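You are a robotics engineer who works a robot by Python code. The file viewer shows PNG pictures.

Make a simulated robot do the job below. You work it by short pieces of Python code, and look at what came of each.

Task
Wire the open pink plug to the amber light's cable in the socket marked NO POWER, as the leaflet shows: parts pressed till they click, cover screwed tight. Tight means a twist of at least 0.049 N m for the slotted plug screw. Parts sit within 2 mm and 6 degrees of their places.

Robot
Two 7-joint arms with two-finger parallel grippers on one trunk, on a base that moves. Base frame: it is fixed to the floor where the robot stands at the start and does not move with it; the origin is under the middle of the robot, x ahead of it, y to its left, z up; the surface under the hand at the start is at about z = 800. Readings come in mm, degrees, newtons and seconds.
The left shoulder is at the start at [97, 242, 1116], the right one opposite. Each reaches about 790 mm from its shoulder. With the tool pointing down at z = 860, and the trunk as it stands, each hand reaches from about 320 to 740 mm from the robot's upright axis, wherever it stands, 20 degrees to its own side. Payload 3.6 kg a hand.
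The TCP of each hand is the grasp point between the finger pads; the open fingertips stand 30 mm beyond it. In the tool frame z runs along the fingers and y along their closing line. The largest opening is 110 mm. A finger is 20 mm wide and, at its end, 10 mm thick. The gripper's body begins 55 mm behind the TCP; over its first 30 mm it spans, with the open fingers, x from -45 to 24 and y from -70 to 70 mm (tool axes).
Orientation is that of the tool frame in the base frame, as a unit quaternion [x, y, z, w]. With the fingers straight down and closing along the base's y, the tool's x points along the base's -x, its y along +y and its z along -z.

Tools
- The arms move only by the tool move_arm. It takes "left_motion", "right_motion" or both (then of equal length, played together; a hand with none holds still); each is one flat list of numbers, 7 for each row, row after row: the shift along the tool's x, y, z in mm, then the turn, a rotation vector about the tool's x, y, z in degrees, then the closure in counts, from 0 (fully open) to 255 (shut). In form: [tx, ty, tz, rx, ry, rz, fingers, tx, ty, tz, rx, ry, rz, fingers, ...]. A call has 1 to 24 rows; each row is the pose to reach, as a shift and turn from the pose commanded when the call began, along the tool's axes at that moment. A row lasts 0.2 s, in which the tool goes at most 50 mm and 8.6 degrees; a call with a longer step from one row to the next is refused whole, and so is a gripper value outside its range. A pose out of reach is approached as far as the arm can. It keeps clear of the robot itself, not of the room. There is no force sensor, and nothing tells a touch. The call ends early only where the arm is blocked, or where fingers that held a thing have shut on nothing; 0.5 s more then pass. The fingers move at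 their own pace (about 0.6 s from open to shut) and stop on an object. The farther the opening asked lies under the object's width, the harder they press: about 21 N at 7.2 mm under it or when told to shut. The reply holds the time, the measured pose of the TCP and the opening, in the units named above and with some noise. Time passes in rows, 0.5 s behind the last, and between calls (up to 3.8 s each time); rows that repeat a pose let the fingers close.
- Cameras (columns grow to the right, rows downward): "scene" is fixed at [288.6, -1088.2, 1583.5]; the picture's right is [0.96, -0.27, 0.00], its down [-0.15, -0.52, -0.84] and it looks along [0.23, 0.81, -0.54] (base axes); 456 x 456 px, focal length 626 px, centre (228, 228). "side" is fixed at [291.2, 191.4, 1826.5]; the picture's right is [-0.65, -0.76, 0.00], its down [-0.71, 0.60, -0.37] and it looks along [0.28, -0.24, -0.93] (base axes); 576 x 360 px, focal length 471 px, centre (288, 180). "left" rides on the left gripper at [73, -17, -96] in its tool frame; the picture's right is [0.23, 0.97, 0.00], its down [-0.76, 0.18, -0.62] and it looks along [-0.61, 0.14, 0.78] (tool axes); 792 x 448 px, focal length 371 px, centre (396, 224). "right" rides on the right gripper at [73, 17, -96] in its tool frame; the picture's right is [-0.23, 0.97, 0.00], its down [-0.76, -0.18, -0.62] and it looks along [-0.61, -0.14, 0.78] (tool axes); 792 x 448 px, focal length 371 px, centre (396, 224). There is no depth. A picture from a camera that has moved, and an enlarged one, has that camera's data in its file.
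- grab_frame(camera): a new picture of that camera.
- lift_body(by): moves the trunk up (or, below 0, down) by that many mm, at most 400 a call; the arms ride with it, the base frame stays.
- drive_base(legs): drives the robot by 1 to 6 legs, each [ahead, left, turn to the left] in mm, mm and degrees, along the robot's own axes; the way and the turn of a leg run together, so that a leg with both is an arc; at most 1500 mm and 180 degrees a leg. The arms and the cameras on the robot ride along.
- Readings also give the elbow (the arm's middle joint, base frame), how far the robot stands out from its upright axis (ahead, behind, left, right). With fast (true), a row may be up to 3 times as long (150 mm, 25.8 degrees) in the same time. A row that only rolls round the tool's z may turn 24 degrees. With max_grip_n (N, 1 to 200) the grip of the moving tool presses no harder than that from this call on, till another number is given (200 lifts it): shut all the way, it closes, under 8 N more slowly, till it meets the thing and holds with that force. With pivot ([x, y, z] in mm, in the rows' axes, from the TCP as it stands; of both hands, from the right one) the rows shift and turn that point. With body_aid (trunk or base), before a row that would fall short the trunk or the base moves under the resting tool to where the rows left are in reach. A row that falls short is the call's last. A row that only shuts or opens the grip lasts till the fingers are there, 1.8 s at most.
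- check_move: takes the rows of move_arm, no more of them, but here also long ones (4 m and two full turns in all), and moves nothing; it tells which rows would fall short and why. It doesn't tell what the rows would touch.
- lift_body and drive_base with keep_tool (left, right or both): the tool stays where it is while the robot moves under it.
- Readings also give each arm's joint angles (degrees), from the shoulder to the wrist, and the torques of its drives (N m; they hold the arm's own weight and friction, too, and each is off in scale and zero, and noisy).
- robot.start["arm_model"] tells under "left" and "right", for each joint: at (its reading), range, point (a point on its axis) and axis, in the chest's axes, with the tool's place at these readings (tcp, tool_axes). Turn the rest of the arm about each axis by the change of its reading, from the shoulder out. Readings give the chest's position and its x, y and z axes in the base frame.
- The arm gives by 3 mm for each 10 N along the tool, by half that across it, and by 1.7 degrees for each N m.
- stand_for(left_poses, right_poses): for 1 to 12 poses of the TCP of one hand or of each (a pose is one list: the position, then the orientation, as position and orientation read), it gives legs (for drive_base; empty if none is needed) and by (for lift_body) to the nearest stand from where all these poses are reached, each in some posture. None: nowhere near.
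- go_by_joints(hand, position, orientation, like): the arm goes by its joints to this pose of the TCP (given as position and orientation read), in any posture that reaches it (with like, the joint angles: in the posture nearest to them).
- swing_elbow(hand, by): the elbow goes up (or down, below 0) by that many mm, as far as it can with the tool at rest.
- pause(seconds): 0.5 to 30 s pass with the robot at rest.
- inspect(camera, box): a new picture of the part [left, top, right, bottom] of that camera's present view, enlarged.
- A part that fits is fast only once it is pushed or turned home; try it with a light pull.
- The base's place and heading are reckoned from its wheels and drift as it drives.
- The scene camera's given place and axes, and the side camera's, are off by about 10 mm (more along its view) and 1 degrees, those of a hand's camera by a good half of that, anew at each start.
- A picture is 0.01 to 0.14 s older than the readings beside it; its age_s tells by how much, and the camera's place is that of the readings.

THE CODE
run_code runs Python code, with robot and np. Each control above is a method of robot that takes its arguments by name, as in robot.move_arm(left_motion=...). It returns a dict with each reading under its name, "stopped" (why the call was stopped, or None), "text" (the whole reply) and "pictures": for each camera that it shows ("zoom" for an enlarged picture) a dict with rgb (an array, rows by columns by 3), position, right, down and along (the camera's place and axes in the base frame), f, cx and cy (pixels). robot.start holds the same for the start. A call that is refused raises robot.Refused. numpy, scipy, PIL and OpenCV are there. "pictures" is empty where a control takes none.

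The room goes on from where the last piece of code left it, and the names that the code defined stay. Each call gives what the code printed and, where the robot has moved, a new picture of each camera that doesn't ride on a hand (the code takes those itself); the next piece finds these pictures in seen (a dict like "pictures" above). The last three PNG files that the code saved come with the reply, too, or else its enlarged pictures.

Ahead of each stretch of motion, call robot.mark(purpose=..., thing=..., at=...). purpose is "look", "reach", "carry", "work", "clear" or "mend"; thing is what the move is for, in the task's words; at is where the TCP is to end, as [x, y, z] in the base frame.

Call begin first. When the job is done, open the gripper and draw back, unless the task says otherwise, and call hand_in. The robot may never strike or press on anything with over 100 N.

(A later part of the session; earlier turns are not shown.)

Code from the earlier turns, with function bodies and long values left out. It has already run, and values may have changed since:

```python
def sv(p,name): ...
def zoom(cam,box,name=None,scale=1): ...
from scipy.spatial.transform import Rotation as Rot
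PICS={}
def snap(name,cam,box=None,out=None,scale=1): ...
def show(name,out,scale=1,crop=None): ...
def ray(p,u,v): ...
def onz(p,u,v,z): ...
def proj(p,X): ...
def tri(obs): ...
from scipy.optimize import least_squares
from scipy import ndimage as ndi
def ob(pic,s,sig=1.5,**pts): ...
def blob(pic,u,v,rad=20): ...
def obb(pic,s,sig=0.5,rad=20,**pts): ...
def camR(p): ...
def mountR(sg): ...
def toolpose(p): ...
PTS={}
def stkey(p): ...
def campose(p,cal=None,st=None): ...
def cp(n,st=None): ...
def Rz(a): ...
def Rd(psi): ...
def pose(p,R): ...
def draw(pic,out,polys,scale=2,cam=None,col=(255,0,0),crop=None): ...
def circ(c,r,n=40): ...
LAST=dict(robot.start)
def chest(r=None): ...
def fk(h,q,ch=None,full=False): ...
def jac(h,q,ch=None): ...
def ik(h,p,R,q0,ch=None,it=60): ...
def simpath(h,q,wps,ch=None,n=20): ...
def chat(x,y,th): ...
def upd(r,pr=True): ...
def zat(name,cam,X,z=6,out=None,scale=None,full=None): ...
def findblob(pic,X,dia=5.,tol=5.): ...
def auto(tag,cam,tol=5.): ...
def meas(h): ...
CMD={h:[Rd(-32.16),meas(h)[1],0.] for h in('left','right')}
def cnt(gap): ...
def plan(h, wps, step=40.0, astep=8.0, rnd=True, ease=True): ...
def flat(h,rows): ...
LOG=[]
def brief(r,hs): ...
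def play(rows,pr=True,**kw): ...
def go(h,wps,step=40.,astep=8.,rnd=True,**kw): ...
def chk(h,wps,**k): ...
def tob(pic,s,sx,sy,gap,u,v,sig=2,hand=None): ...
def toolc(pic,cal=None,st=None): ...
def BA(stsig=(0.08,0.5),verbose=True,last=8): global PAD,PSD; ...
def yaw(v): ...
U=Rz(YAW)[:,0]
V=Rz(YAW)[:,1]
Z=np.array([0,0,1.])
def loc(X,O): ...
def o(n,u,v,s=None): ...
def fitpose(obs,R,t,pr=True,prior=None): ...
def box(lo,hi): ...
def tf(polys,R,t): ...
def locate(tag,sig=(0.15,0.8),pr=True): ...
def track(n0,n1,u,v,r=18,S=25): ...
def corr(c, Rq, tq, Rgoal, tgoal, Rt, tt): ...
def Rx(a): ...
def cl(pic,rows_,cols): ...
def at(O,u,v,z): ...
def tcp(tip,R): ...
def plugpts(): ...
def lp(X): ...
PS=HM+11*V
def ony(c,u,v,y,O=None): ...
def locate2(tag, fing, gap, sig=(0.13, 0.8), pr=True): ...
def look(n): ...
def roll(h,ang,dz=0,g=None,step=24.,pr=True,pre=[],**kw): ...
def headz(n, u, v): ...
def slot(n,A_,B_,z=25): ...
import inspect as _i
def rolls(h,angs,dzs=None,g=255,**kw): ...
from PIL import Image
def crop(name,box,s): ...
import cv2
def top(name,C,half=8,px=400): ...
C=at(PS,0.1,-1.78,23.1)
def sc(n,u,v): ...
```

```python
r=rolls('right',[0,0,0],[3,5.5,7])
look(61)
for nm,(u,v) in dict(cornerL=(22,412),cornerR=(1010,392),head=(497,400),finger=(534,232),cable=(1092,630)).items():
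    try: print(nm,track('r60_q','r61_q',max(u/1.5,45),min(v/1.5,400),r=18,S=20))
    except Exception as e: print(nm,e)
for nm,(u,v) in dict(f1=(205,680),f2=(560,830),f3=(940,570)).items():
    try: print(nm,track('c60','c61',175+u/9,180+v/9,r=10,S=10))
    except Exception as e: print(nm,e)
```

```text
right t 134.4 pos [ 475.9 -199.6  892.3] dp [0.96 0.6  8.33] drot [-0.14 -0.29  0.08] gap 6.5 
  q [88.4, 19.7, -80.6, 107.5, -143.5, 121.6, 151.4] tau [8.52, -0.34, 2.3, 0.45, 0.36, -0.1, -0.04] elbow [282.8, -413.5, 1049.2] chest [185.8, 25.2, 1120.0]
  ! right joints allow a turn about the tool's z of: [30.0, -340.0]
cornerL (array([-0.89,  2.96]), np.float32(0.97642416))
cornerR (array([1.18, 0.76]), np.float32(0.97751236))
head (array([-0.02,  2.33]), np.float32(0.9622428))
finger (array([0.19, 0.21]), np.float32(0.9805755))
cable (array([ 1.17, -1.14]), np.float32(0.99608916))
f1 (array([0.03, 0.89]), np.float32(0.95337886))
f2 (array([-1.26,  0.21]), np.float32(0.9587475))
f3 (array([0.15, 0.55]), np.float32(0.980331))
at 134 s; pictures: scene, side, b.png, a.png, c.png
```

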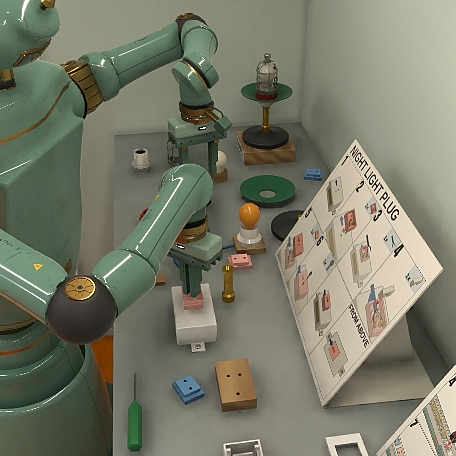

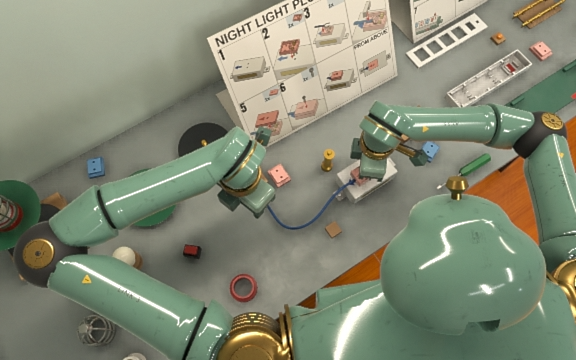

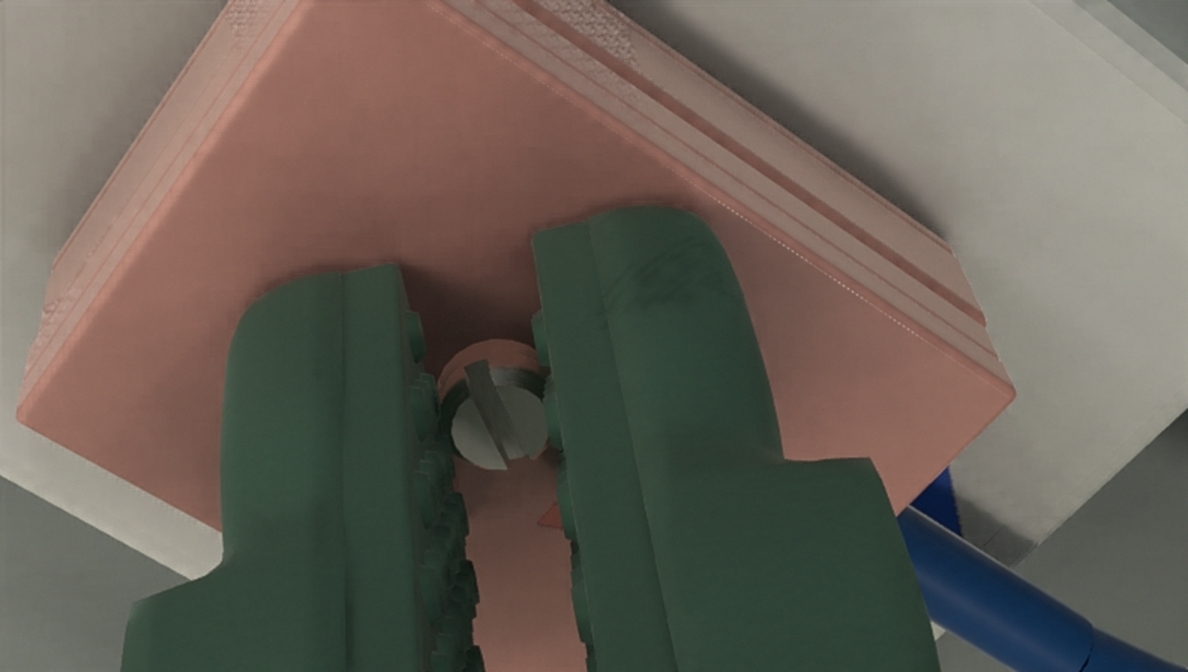

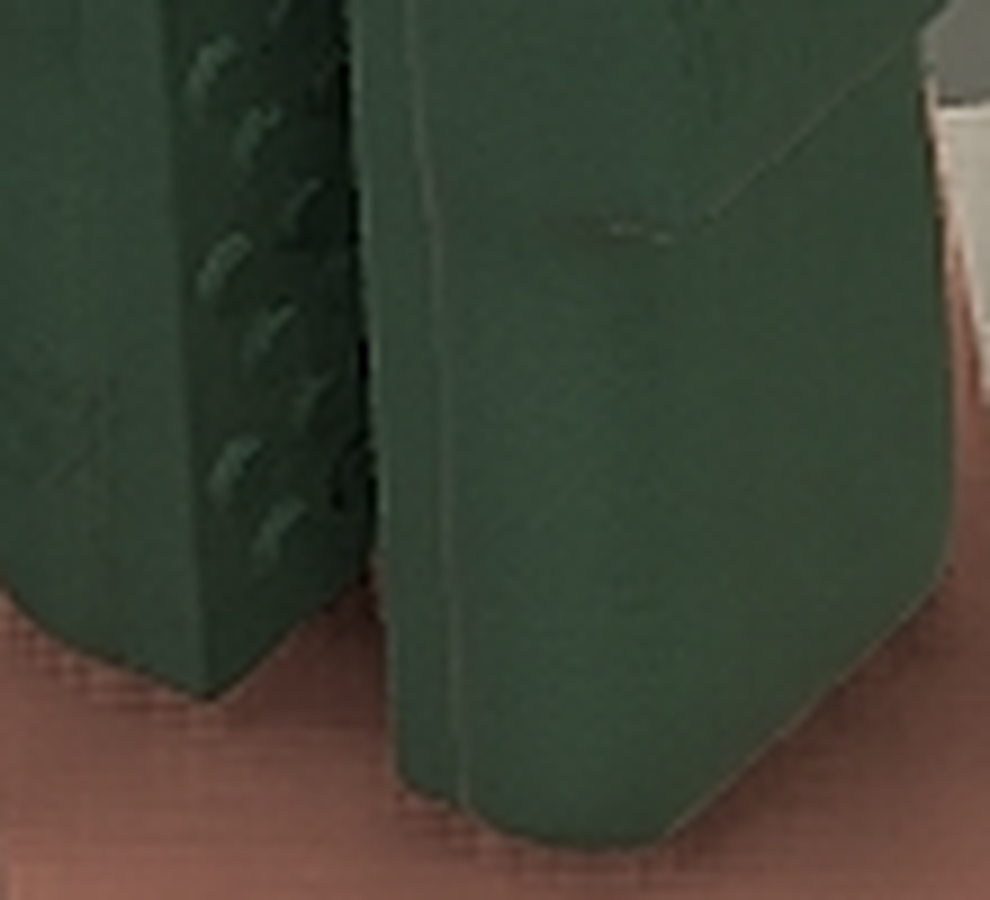

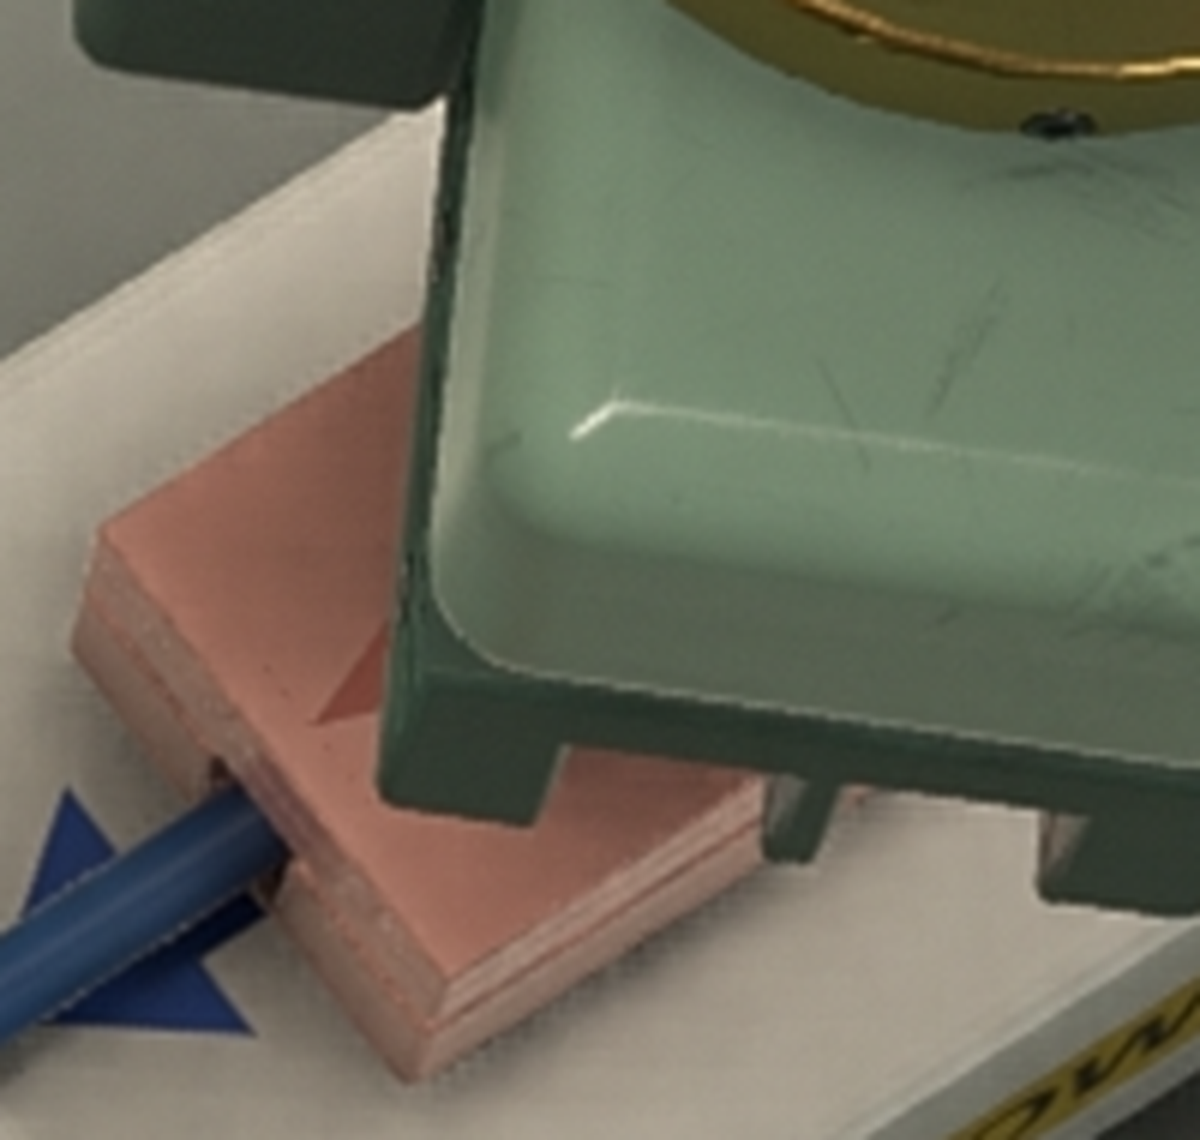

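```python
def trk(a,b):
    for nm,(u,v) in dict(cornerL=(22,412),cornerR=(1010,392),head=(497,400),finger=(534,232),cable=(1092,630)).items():
        try: print(nm,track('r%d_q'%a,'r%d_q'%b,max(u/1.5,45),min(v/1.5,400),r=18,S=20))
        except Exception as e: print(nm,e)
    for nm,(u,v) in dict(f1=(205,680),f2=(560,830),f3=(940,570)).items():
        try: print(nm,track('c%d'%a,'c%d'%b,175+u/9,180+v/9,r=10,S=10))
        except Exception as e: print(nm,e)
r=rolls('right',[0,0],[0,0],max_grip_n=4)
look(62);trk(61,62)
```

```text
right t 134.9 pos [ 476.1 -199.8  892.1] dp [1.16 0.4  8.13] drot [-0.29  0.14  0.08] gap 6.7 
  q [88.5, 19.6, -80.8, 107.0, -143.2, 121.8, 151.2] tau [9.28, -0.2, 2.93, 0.27, 0.05, -0.42, -0.06] elbow [280.2, -411.7, 1046.9] chest [185.6, 25.2, 1120.0]
  ! right joints allow a turn about the tool's z of: [30.0, -340.0]
cornerL (array([-1.06,  0.17]), np.float32(0.9637021))
cornerR (array([0.78, 0.84]), np.float32(0.974722))
head (array([-0.24,  0.41]), np.float32(0.94751036))
finger (array([0.98, 0.16]), np.float32(0.9795126))
cable (array([1.92, 3.08]), np.float32(0.9963684))
f1 (array([0.07, 0.95]), np.float32(0.9518368))
f2 (array([1.47, 1.7 ]), np.float32(0.96208566))
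f3 (array([ 0.15, -0.43]), np.float32(0.9650448))
at 135 s; pictures: scene, side, b.png, a.png, c.png
```

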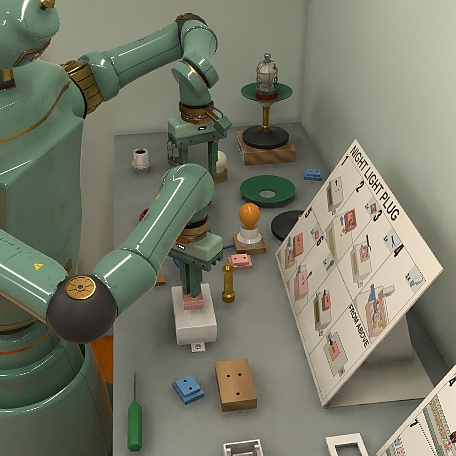

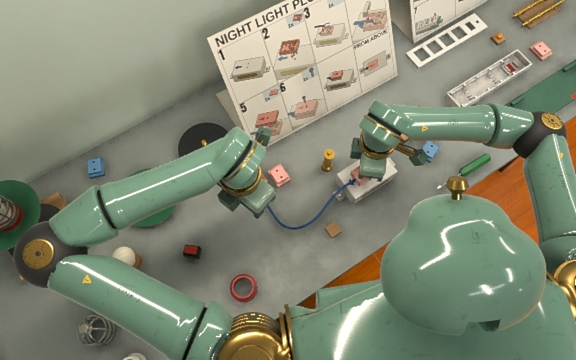

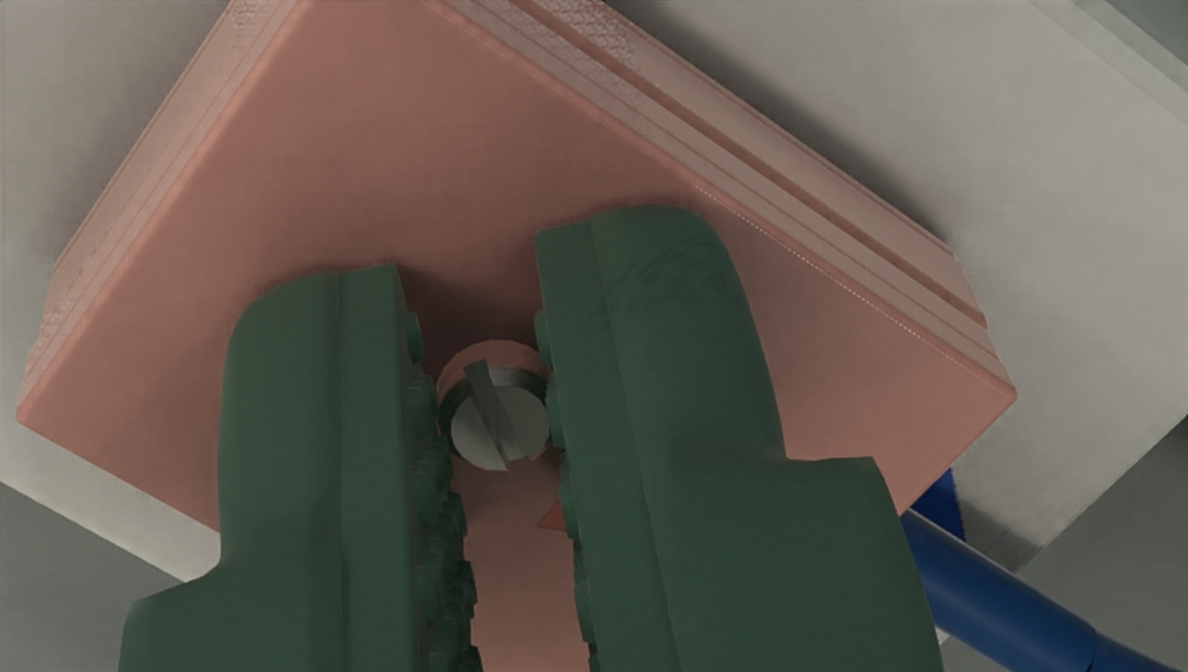

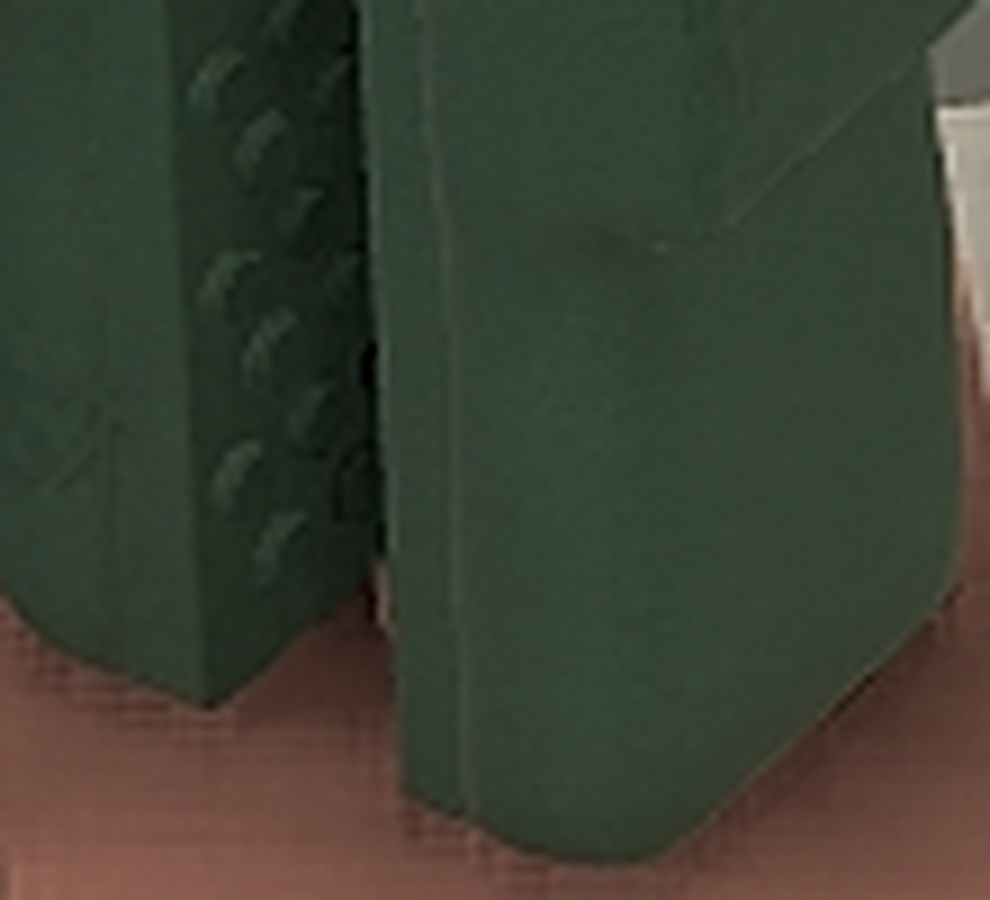

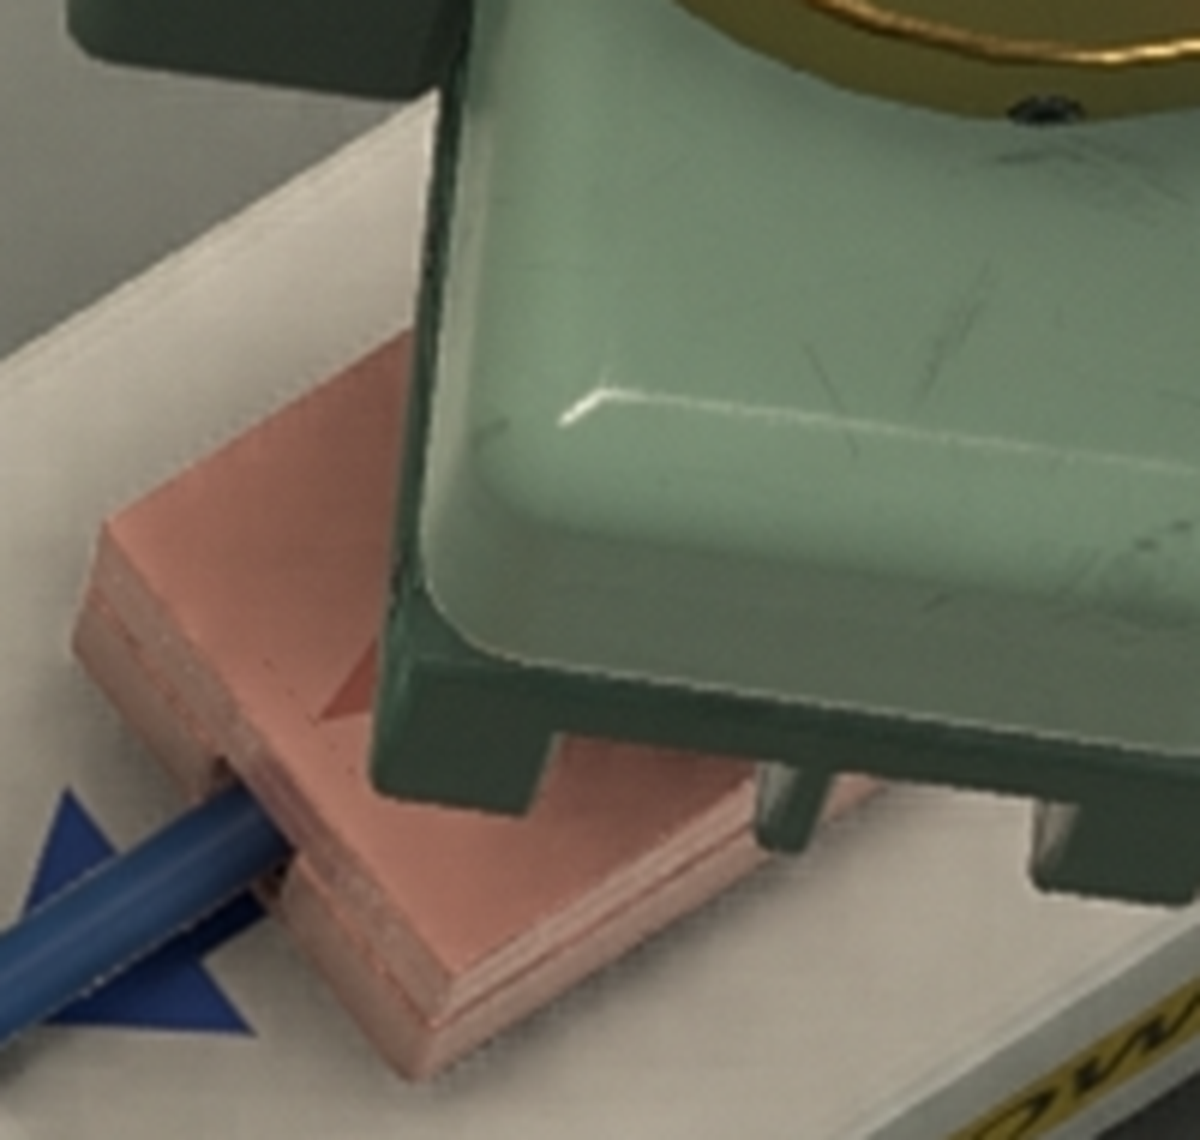

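```python
r=rolls('right',[0,0,0,0],[-4,-7.4,-9,-10.2],max_grip_n=6)
look(63);trk(62,63)
for a,b in(('r58_q','r59_q'),('r59_q','r60_q'),('r60_q','r61_q'),('r61_q','r62_q'),('r62_q','r63_q')):
    print(a,b,track(a,b,868/1.5,460/1.5,r=14,S=8)[0]-track(a,b,135/1.5,603/1.5,r=14,S=8)[0],track(a,b,534/1.5,232/1.5,r=14,S=8)[0]-track(a,b,397/1.5,263/1.5,r=14,S=8)[0])
```

```text
right t 136.5 pos [ 475.6 -200.3  897.6] dp [ 0.66 -0.1   3.43] drot [-0.18 -0.19 -0.03] gap 0.0 
  q [89.0, 19.8, -80.4, 107.7, -143.0, 122.1, 151.3] tau [15.11, -0.87, 6.79, 0.68, 0.14, 0.09, -0.09] elbow [282.3, -413.4, 1052.4] chest [186.7, 24.2, 1117.4]
  ! right joints allow a turn about the tool's z of: [30.0, -340.0]
  ! stopped in row 4 (right hand): the held thing left the tool; the commanded pose is now the measured one
STOPPED stopped in row 4 (right hand): the held thing left the tool; the commanded pose is now the measured one
cornerL track.<locals>.<lambda>() missing 1 required positional argument: 'c'
cornerR (array([ 12.15, -15.21]), np.float32(0.7084196))
head track.<locals>.<lambda>() missing 1 required positional argument: 'c'
finger (array([ 11.91, -17.76]), np.float32(0.9232081))
cable track.<locals>.<lambda>() missing 3 required positional arguments: 'a', 'b', and 'c'
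f1 track.<locals>.<lambda>() missing 1 required positional argument: 'c'
f2 track.<locals>.<lambda>() missing 3 required positional arguments: 'a', 'b', and 'c'
f3 (array([ 0.11, -0.2 ]), np.float32(0.94789976))
r58_q r59_q [-0.85  0.18] [-1.18  0.06]
r59_q r60_q [-0.54  0.32] [-2.89  0.53]
r60_q r61_q [ 0.49 -0.03] [-0.13 -1.47]
r61_q r62_q [ 3.36 -0.3 ] [ 2.46 -0.03]
Traceback (most recent call last):
  File "code102", line 4, in <module>
    print(a,b,track(a,b,868/1.5,460/1.5,r=14,S=8)[0]-track(a,b,135/1.5,603/1.5,r=14,S=8)[0],track(a,b,534/1.5,232/1.5,r=14,S=8)[0]-track(a,b,397/1.5,263/1.5,r=14,S=8)[0])
              ~~~~~^^^^^^^^^^^^^^^^^^^^^^^^^^^^^^
  File "code39", line 7, in track
    return np.array([i+sub(*M[j,i-1:i+2])-S+round(du)-du,j+sub(*M[j-1:j+2,i])-S+round(dv)-dv]),M.max()
                       ~~~^^^^^^^^^^^^^^^
TypeError: track.<locals>.<lambda>() missing 1 required positional argument: 'c'
at 136 s; pictures: scene, side, b.png, a.png, c.png
```

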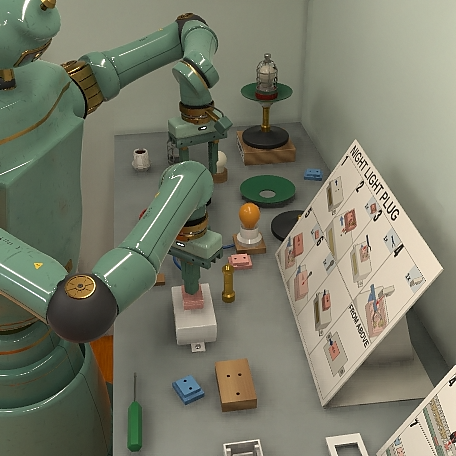

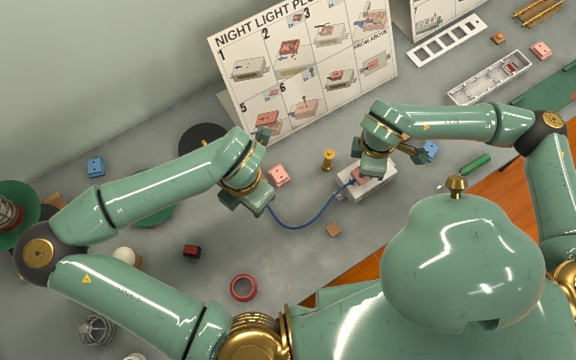

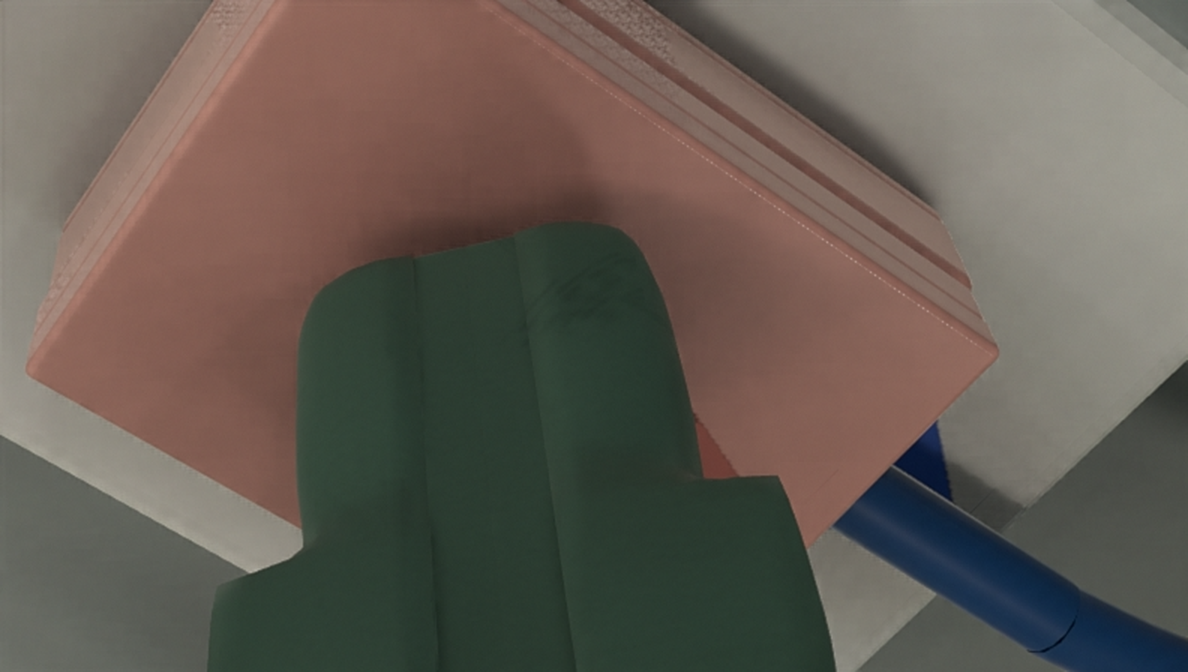

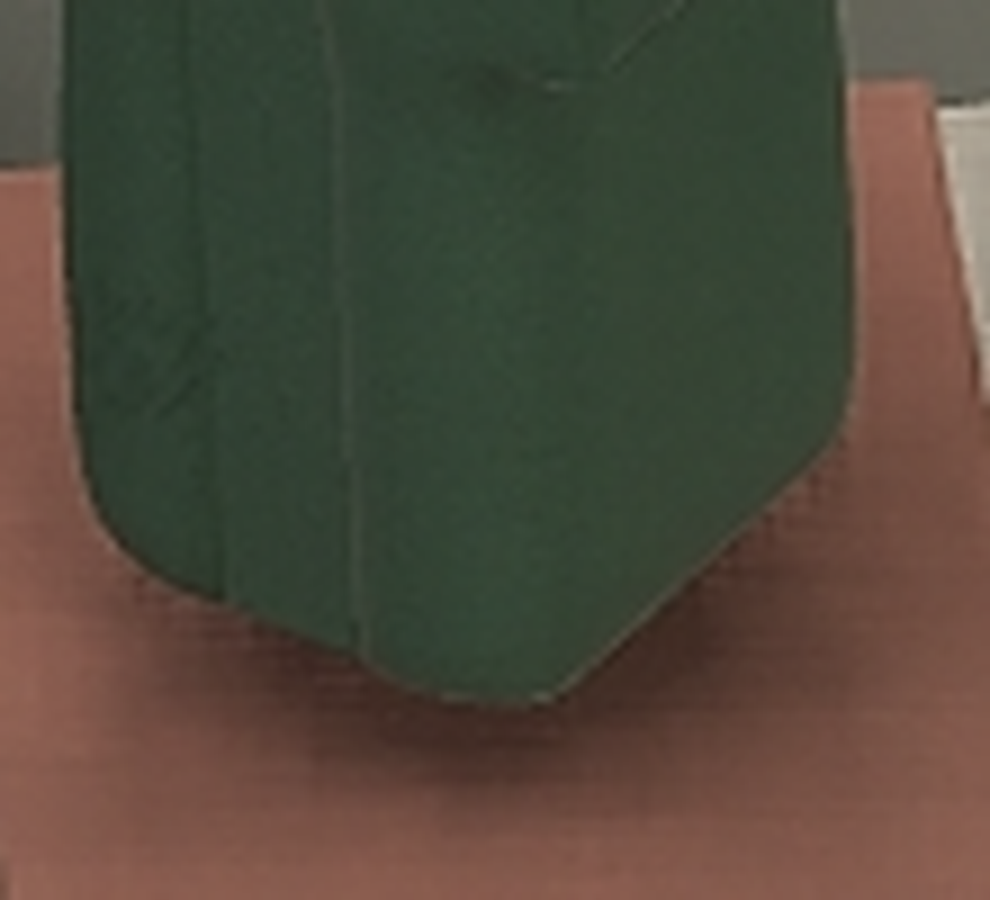

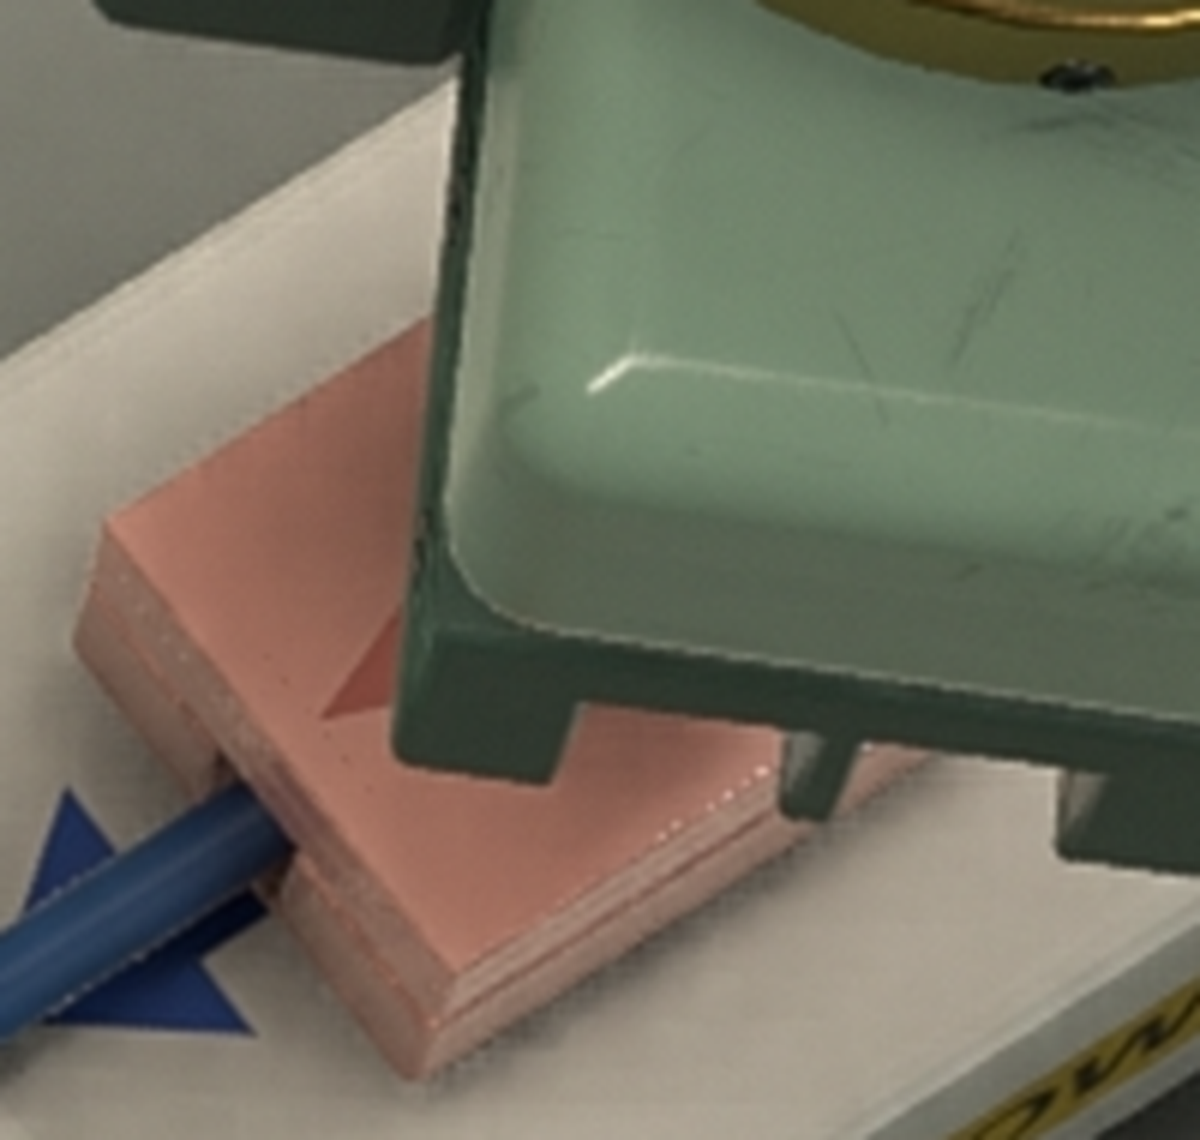

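```python
CMD['right']=[*meas('right'),255]
# edge based widths of the cover in the hand pictures
def gray(n): 
    a=np.asarray(PICS[n]['rgb']).astype(np.float32);return a[...,0]-a[...,1]
def edgeshift(n0,n1,A,B,w=7):
    A=np.array(A)/1.5;B=np.array(B)/1.5;d=(B-A)/np.linalg.norm(B-A);nn=np.array([-d[1],d[0]]);s=np.linspace(0,1,80)[:,None,None];t=np.arange(-w,w+.01,.1)[None,:,None]
    Q=A+(B-A)*s+nn*t;out=[]
    for n in(n0,n1):
        pr=ndi.map_coordinates(gray(n),[Q[...,1],Q[...,0]],order=1).mean(0);g=np.abs(np.gradient(ndi.gaussian_filter1d(pr,5)));g=np.clip(g-.4*g.max(),0,None);out.append((g*t.ravel()).sum()/g.sum())
    return (A+B)/2,nn,out[1]-out[0]
ED=[((40,428),(110,468)),((120,474),(205,522)),((1000,410),(960,452)),((940,472),(905,505)),((65,252),(130,150)),((140,135),(215,20)),((640,12),(780,115)),((790,122),(930,232))]
for a,b in(('r60_q','r61_q'),('r61_q','r62_q')):
    print(a,b,[round(edgeshift(a,b,*e)[2],2) for e in ED])
```

```text
r60_q r61_q [np.float64(2.75), np.float64(2.36), np.float64(-1.58), np.float64(-1.54), np.float64(-0.3), np.float64(-0.51), np.float64(-0.07), np.float64(-0.68)]
r61_q r62_q [np.float64(0.59), np.float64(0.87), np.float64(-1.07), np.float64(-1.33), np.float64(1.59), np.float64(1.35), np.float64(0.31), np.float64(0.95)]
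at 136 s; pictures: none, as the robot has not moved
```

```python
c=cp('r60_q');zs=[19.2]*4+[0.3]*4
for a,b in(('r60_q','r61_q'),('r61_q','r62_q')):
    obs=[]
    for e,z in zip(ED,zs):
        m,nn,s=edgeshift(a,b,*e);obs.append((onz(c,*m,PS[2]+z),nn,s))
    hs=track(a,b,497/1.5,400/1.5,r=18,S=20)[0];Xh_=onz(c,497/1.5,400/1.5,PS[2]+22.5)
    obs+=[(Xh_,np.array([1,0]),hs[0]),(Xh_,np.array([0,1]),hs[1])]
    hs=track(a,b,1092/1.5,400,r=18,S=20)[0];Xc_=onz(c,1092/1.5,400,PS[2]+8)
    obs+=[(Xc_,np.array([-.5,.86]),hs@[-.5,.86])]
    def res(x):
        Rr=Rot.from_rotvec(np.radians(x[:3])).as_matrix()
        return [(proj(c,Rr@(X-Xh_)+Xh_+x[3:])-proj(c,X))@nn-s for X,nn,s in obs]+list(x[:3]*.3)
    s=least_squares(res,np.zeros(6));print(a,b,np.round(s.x,3),np.round(s.fun,2))
Ls={L['clock']:L for L,_ in LOG}
ref=np.array(Ls[136.5]['right_joint torques'])
for t_ in(133.6,134.4,134.9):
    L=Ls[t_];J,R_,p_=jac('right',L['right_joint angles'],chest(L));J=J.copy();Jt=(J[:3]+np.cross(J[3:].T,R_[:,2]*29).T)/1000
    d=np.array(L['right_joint torques'])-ref;w=1/np.array([.4,.4,.2,.2,.06,.06,.03])
    F=np.linalg.lstsq(Jt.T*w[:,None],d*w,rcond=None)[0];print(t_,F,Jt.T@F-d)
```

```text
r60_q r61_q [-0.22  0.32  0.19 -0.04 -0.06  0.51] [ 0.06  0.05  0.08  0.07  0.06  0.03 -0.11 -0.11  0.02  0.02  0.15 -0.07  0.09  0.06]
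r61_q r62_q [ 0.42 -0.26  0.09 -0.02 -0.04  0.12] [-0.09 -0.19 -0.21 -0.12 -0.16 -0.08  0.56 -0.11 -0.01 -0.06 -0.22  0.13 -0.08  0.03]
133.6 [-1.56 -0.07  0.39] [ 0.91 -0.06 -0.19 -0.34  0.06 -0.03 -0.07]
134.4 [  0.52   2.37 -16.17] [ 0.79 -0.8  -0.19 -0.35  0.02  0.02 -0.05]
134.9 [  2.07   2.19 -15.09] [ 0.75 -0.99 -0.18 -0.39  0.01  0.03 -0.03]
at 136 s; pictures: none, as the robot has not moved
```

```python
TIP0=(PTS['t1']+PTS['t2'])/2;END0=(PTS['g3']+PTS['g4'])/2;END0[2]=809.5
print(TIP0,END0,yaw(TIP0-END0),np.linalg.norm(TIP0-END0))
zat('sd_c','scene',(TIP0+END0)/2,5,'a.png',2);zat('sd_s','side',(TIP0+END0)/2,6,'b.png',2)
snap('sd_w','side',[400,20,576,200],'c.png',2)
```

```text
[ 348.03 -316.23  810.28] [ 324.17 -465.46  809.5 ] 80.91649301087745 151.1296139079337
at 136 s; pictures: a.png, b.png, c.png
```

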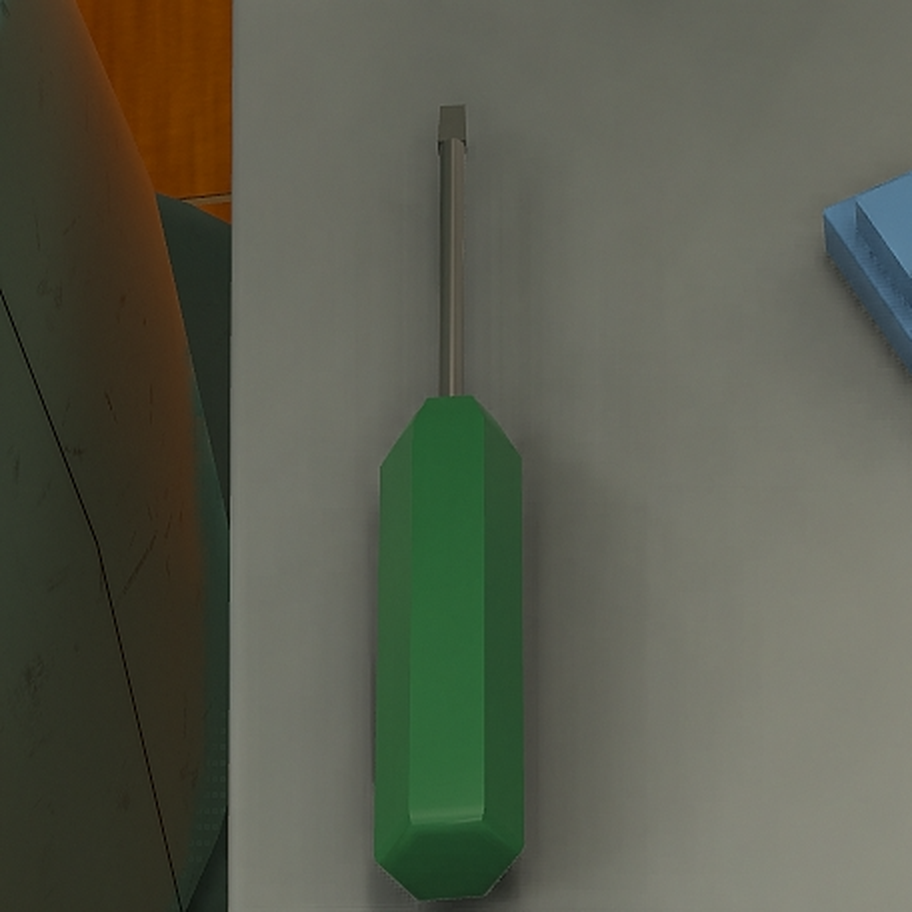

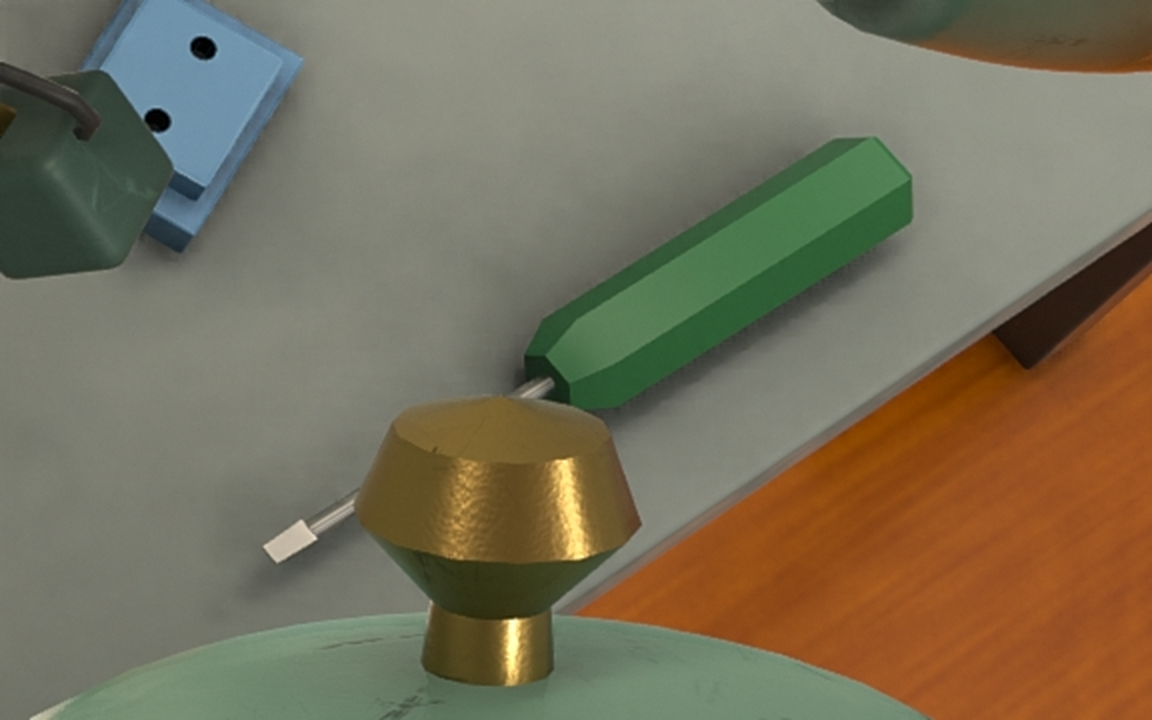

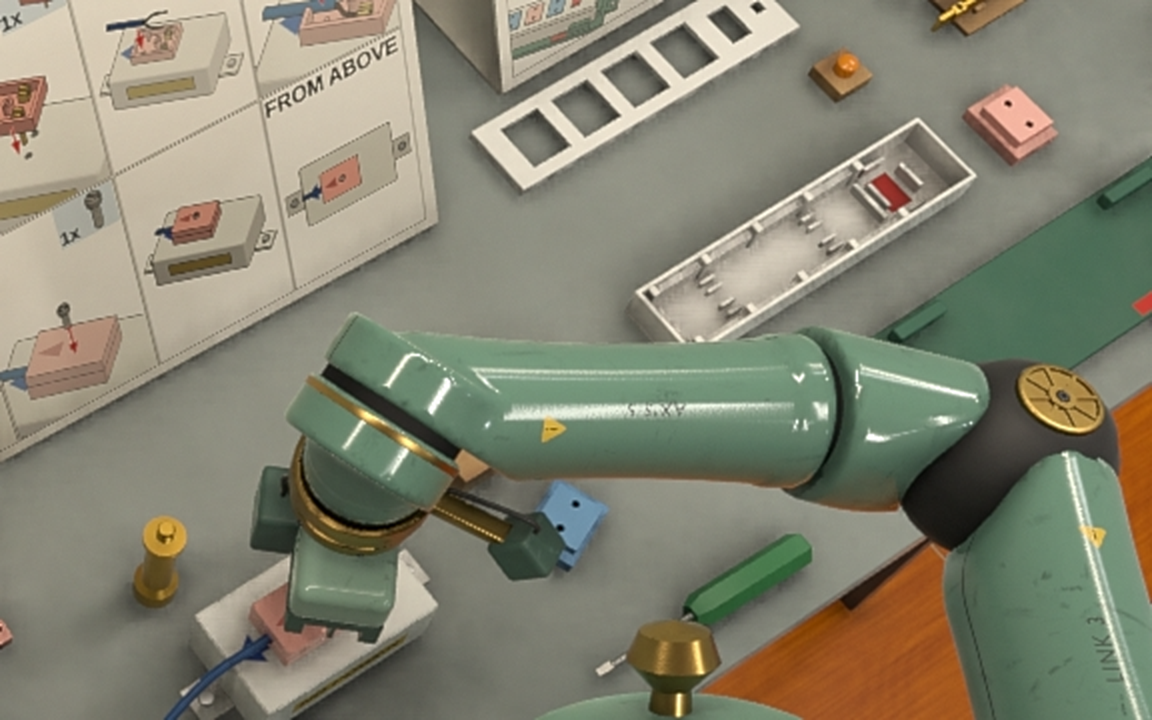

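```python
for k,a,b in(('t1',(441,107),(280,563)),('t2',(465,106),(263,546)),('e1',(411,821),(911,177)),('e2',(484,820),(876,137)),('e3',(375,857),(912,220)),('e4',(524,850),(835,139))):
    X,e=tri([o('sd_c',*a),o('sd_s',*b)]);print(k,X,e)
for k,uv,z in(('board',(890,332),806),('strip',(637,290),830),('strip2',(690,342),830),('edge',(1152,382),799),('edge2',(735,655),799)): print(k,onz(*o('sd_w',*uv),z))
```

```text
t1 [ 345.85 -316.41  810.48] [0.23, 0.23]
t2 [ 350.08 -316.79  809.93] [0.05, 0.05]
e1 [ 319.09 -464.57  819.1 ] [0.01, 0.01]
e2 [ 329.32 -466.68  818.1 ] [0.16, 0.16]
e3 [ 313.19 -462.92  810.99] [0.02, 0.02]
e4 [ 334.59 -466.32  808.84] [0.08, 0.08]
board [ 382.73 -623.11  806.  ]
strip [ 500.56 -509.68  830.  ]
strip2 [ 455.14 -506.7   830.  ]
edge [ 254.64 -723.75  799.  ]
edge2 [ 304.   -390.64  799.  ]
at 136 s; pictures: none, as the robot has not moved
```

```python
def Ry(a): return Rot.from_euler('y',a,degrees=True).as_matrix()
TIP0=np.array([348.0,-316.4,809.3]);END0=np.array([324.1,-465.2,809.3]);D=(TIP0-END0)/np.linalg.norm(TIP0-END0);AZ=yaw(D)
Rsd=Rd(AZ+180)@Ry(60);print(AZ,Rsd.T)
GT=np.array([0,0,31.5]);dT=Rsd.T@D;TT=GT+dT*79;print('d in tool',dT,'tip in tool',TT)
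psd=TIP0-Rsd@TT;print('tcp',psd,'corner z',(psd+Rsd@[-10,0,30])[2],'body z',(psd+Rsd@[-45,0,-55])[2])
Rt_,tt_=toolc('r63');print('tip px',proj(cp('r63'),tt_+Rt_@TT),proj(cp('r63'),tt_+Rt_@(TT+8*dT)))
HEAD=at(PS,0.1,-1.78,23.1)
def sdpose(psi,tip=HEAD): 
    R=Rd(psi)@Ry(-30);return tip-R@TT,R
print(sdpose(-36)[1]@dT)
p0=CMD['right'][1]
w1=[(p0+[0,0,30],Rd(50),cnt(20)),([420,-290,960],Rd(150),cnt(40)),([355,-400,935],Rd(AZ+160)@Ry(20),cnt(42)),(psd+[0,0,45],Rsd,cnt(42)),(psd+[0,0,22],Rsd,cnt(42))]
q=simpath('right',LAST['right_joint angles'],[(np.array(w[0],float),w[1]) for w in w1]+[(psd,Rsd),(psd+[0,0,60],Rsd),(np.array([400,-290,990]),Rd(-75)@Ry(5)),sdpose(-36,HEAD+10*Z),sdpose(-70),sdpose(-110)])
chk('right',w1+[(psd,Rsd,None)])
print(len(plan('right',w1)))
```

```text
80.87518584337752 [[ 0.08  0.49  0.87]
 [ 0.99 -0.16  0.  ]
 [ 0.14  0.86 -0.5 ]]
d in tool [ 0.5  -0.    0.87] tip in tool [39.5  -0.   99.92]
tcp [ 331.15 -421.33  825.05] corner z 801.3897459621555 body z 813.5788568297003
tip px [396.48  13.31] [394.37   0.67]
[-0. -0. -1.]
right [ 475.6 -200.3  927.6] [  94.   20.  -80.  108. -138.  123.  142.] err 0.0 0.0 elbow [ 288. -416. 1074.]
right [ 420. -290.  960.] [ 110.   39.  -91.  117. -119.  110.   40.] err 0.0 0.0 elbow [ 198. -476. 1146.]
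right [ 355. -400.  935.] [ 107.   70.  -96.  117. -100.   89.  -75.] err 0.0 0.0 elbow [  37. -502. 1122.]
right [ 331.15 -421.33  870.05] [  87.   67.  -97.   86.  -64.   98. -140.] err 0.0 0.0 elbow [  49. -500. 1071.]
right [ 331.15 -421.33  847.05] [  85.   65.  -98.   83.  -63.   97. -142.] err 0.0 0.0 elbow [  56. -499. 1062.]
right [ 331.15 -421.33  825.05] [  82.   63.  -98.   81.  -63.   96. -144.] err 0.0 0.0 elbow [  63. -498. 1053.]
right [ 331.15 -421.33  885.05] [  89.   68.  -96.   87.  -64.   99. -138.] err 0.0 0.0 elbow [  45. -500. 1076.]
right [ 400. -290.  990.] [ 120.   43.  -98.  119. -105.  103.  -95.] err 0.0 0.0 elbow [ 173. -480. 1184.]
right [ 463.85 -190.92  980.21] [ 128.   16. -105.  127. -133.   98.  -93.] err 0.0 0.0 elbow [ 283. -388. 1239.]
right [ 471.21 -185.38  970.21] [ 126.    5. -106.  114. -129.  113.  -74.] err 0.0 0.0 elbow [ 322. -343. 1231.]
right [ 481.98 -185.38  970.21] [ 122.   -2. -106.   94. -122.  128.  -57.] err 0.0 0.0 elbow [ 344. -317. 1211.]
24 right hand would fall short: row 18, 19, 20, 21, 22, 23, 24 (row 18: joint 5, 7 at its end (1 is at the shoulder); short by 4.0 mm and 84.0 degrees; another posture of the arm reaches the last pose; with body_aid the robot looks for a place from which the rows are in reach)
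33
at 136 s; pictures: scene, side
```

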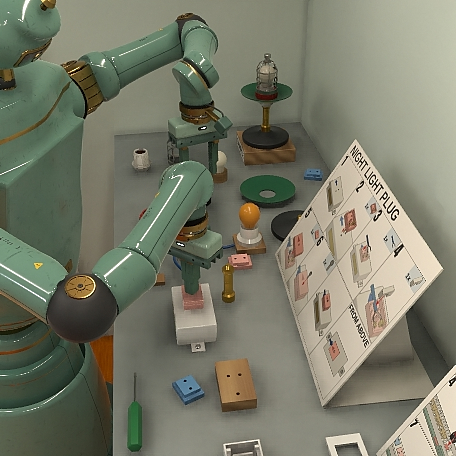

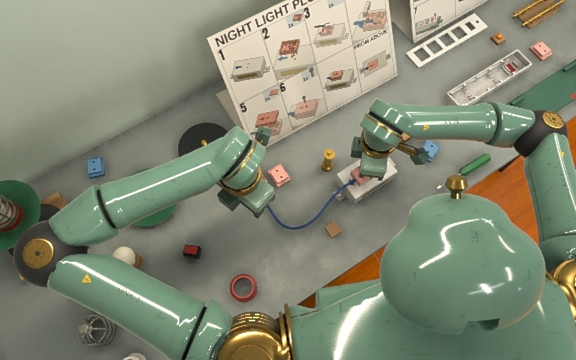

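```python
def flat(h,rows):
    R,p,g=CMD[h];out=[];prev=np.zeros(3)
    for p1,R1,g1 in rows:
        rv=np.degrees(Rot.from_matrix(R.T@R1).as_rotvec());a=np.linalg.norm(rv)
        if a>90:
            alt=rv*(a-360)/a
            if np.linalg.norm(alt-prev)<np.linalg.norm(rv-prev): rv=alt
        prev=rv;out+=list(R.T@(p1-p))+list(rv)+[float(np.clip(round(g1,2),0,255))]
    return [float(x) for x in out]
AL=28;Rsd=Rd(AZ+180)@Ry(90-AL)
GT=np.array([0,0,32.3]);dT=Rsd.T@D;TT=GT+dT*74.5;psd=TIP0-Rsd@TT
print('tcp',psd,'corner z',(psd+Rsd@[-10,0,30])[2],'body z',(psd+Rsd@[-45,0,-55])[2],'tip px',proj(cp('r63'),tt_+Rt_@TT),proj(cp('r63'),tt_+Rt_@(TT+8*dT)))
w1=[(p0+[0,0,28],Rd(52),cnt(10)),([420,-290,950],Rd(150),cnt(40)),([355,-395,925],Rd(AZ+160)@Ry(25),cnt(42)),(psd+[0,0,45],Rd(AZ+180)@Ry(86-AL),cnt(42)),(psd+[0,0,20],Rsd,cnt(42))]
rows=plan('right',w1,step=40,astep=15);print(len(rows))
print(robot.check_move(right_motion=flat('right',rows+[(psd,Rsd,cnt(42))]))['text'])
for p_,R_,g_ in rows: print(p_.round(),'low',min((p_+R_@np.array(k))[2] for k in([-10,25,30],[10,25,30],[-10,-25,30],[10,-25,30],[-45,70,-55],[-45,-70,-55])).round(),'cam',(p_+R_@[73,17,-96]).round())
```

```text
tcp [ 331.66 -418.12  824.46] corner z 801.5503086658183 body z 810.5522257525565 tip px [398.84  25.23] [396.83  13.03]
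18
every row is in reach
[ 475. -201.  915.] low 885.0 cam [ 414. -243. 1011.]
[ 470. -210.  928.] low 898.0 cam [ 421. -267. 1024.]
[ 461. -223.  932.] low 902.0 cam [ 428. -291. 1028.]
[ 453. -237.  936.] low 906.0 cam [ 438. -310. 1032.]
[ 444. -251.  939.] low 909.0 cam [ 449. -325. 1035.]
[ 436. -264.  943.] low 913.0 cam [ 460. -335. 1039.]
[ 428. -277.  947.] low 917.0 cam [ 469. -340. 1043.]
[ 419. -292.  949.] low 919.0 cam [ 473. -342. 1045.]
[ 409. -308.  946.] low 914.0 cam [ 468. -346. 1045.]
[ 399. -324.  942.] low 909.0 cam [ 458. -350. 1045.]
[ 389. -341.  938.] low 904.0 cam [ 445. -355. 1045.]
[ 378. -358.  934.] low 900.0 cam [ 428. -360. 1045.]
[ 368. -374.  930.] low 897.0 cam [ 409. -368. 1044.]
[ 358. -391.  925.] low 894.0 cam [ 388. -379. 1043.]
[ 348. -402.  909.] low 878.0 cam [ 369. -404. 1029.]
[ 339. -410.  888.] low 860.0 cam [ 353. -436. 1006.]
[ 332. -418.  862.] low 838.0 cam [ 342. -464.  975.]
[ 332. -418.  844.] low 822.0 cam [ 340. -471.  954.]
at 136 s; pictures: scene, side
```

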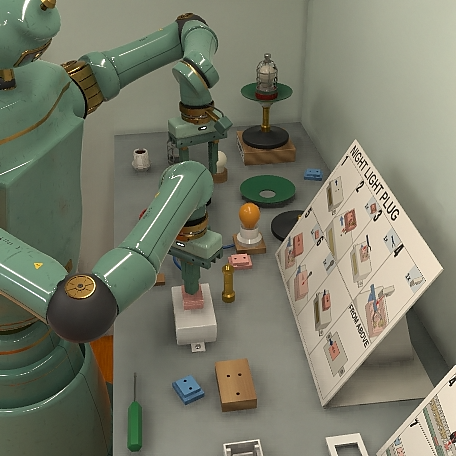

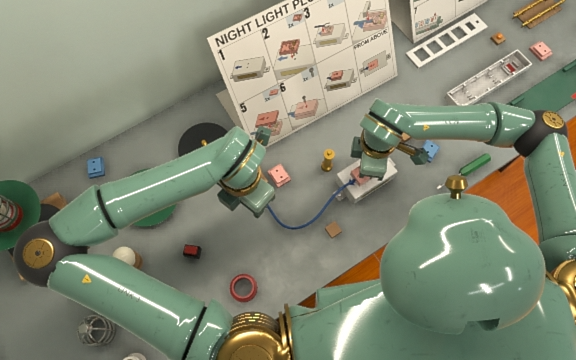

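```python
robot.mark(purpose='reach',thing='screwdriver for the slotted plug screw',at=[float(x) for x in psd])
r=play({'right':rows},fast=True,max_grip_n=200)
snap('r64','right',None,'b.png',1.5)
zat('s64','side',PS+12*Z+10*V,6);show('s64','c.png',6,(210,70,410,260))
zat('c64','scene',PS+25*Z,6)
zat('s64d','side',psd+10*D,6,'a.png',2)
```

```text
right t 140.6 pos [ 333.4 -420.7  844.3] dp [ 1.74 -2.58 -0.16] drot [ 0.14 -0.17 -0.05] gap 39.8 
  q [82.5, 64.0, -96.5, 81.1, -62.3, 98.4, -144.6] tau [10.87, 3.34, 6.09, -0.02, 0.78, 0.55, -0.05] elbow [58.0, -498.8, 1059.2] chest [185.5, 25.6, 1120.4]
  ! right joints allow a turn about the tool's z of: [330.0, -30.0]
at 141 s; pictures: scene, side, b.png, c.png, a.png
```

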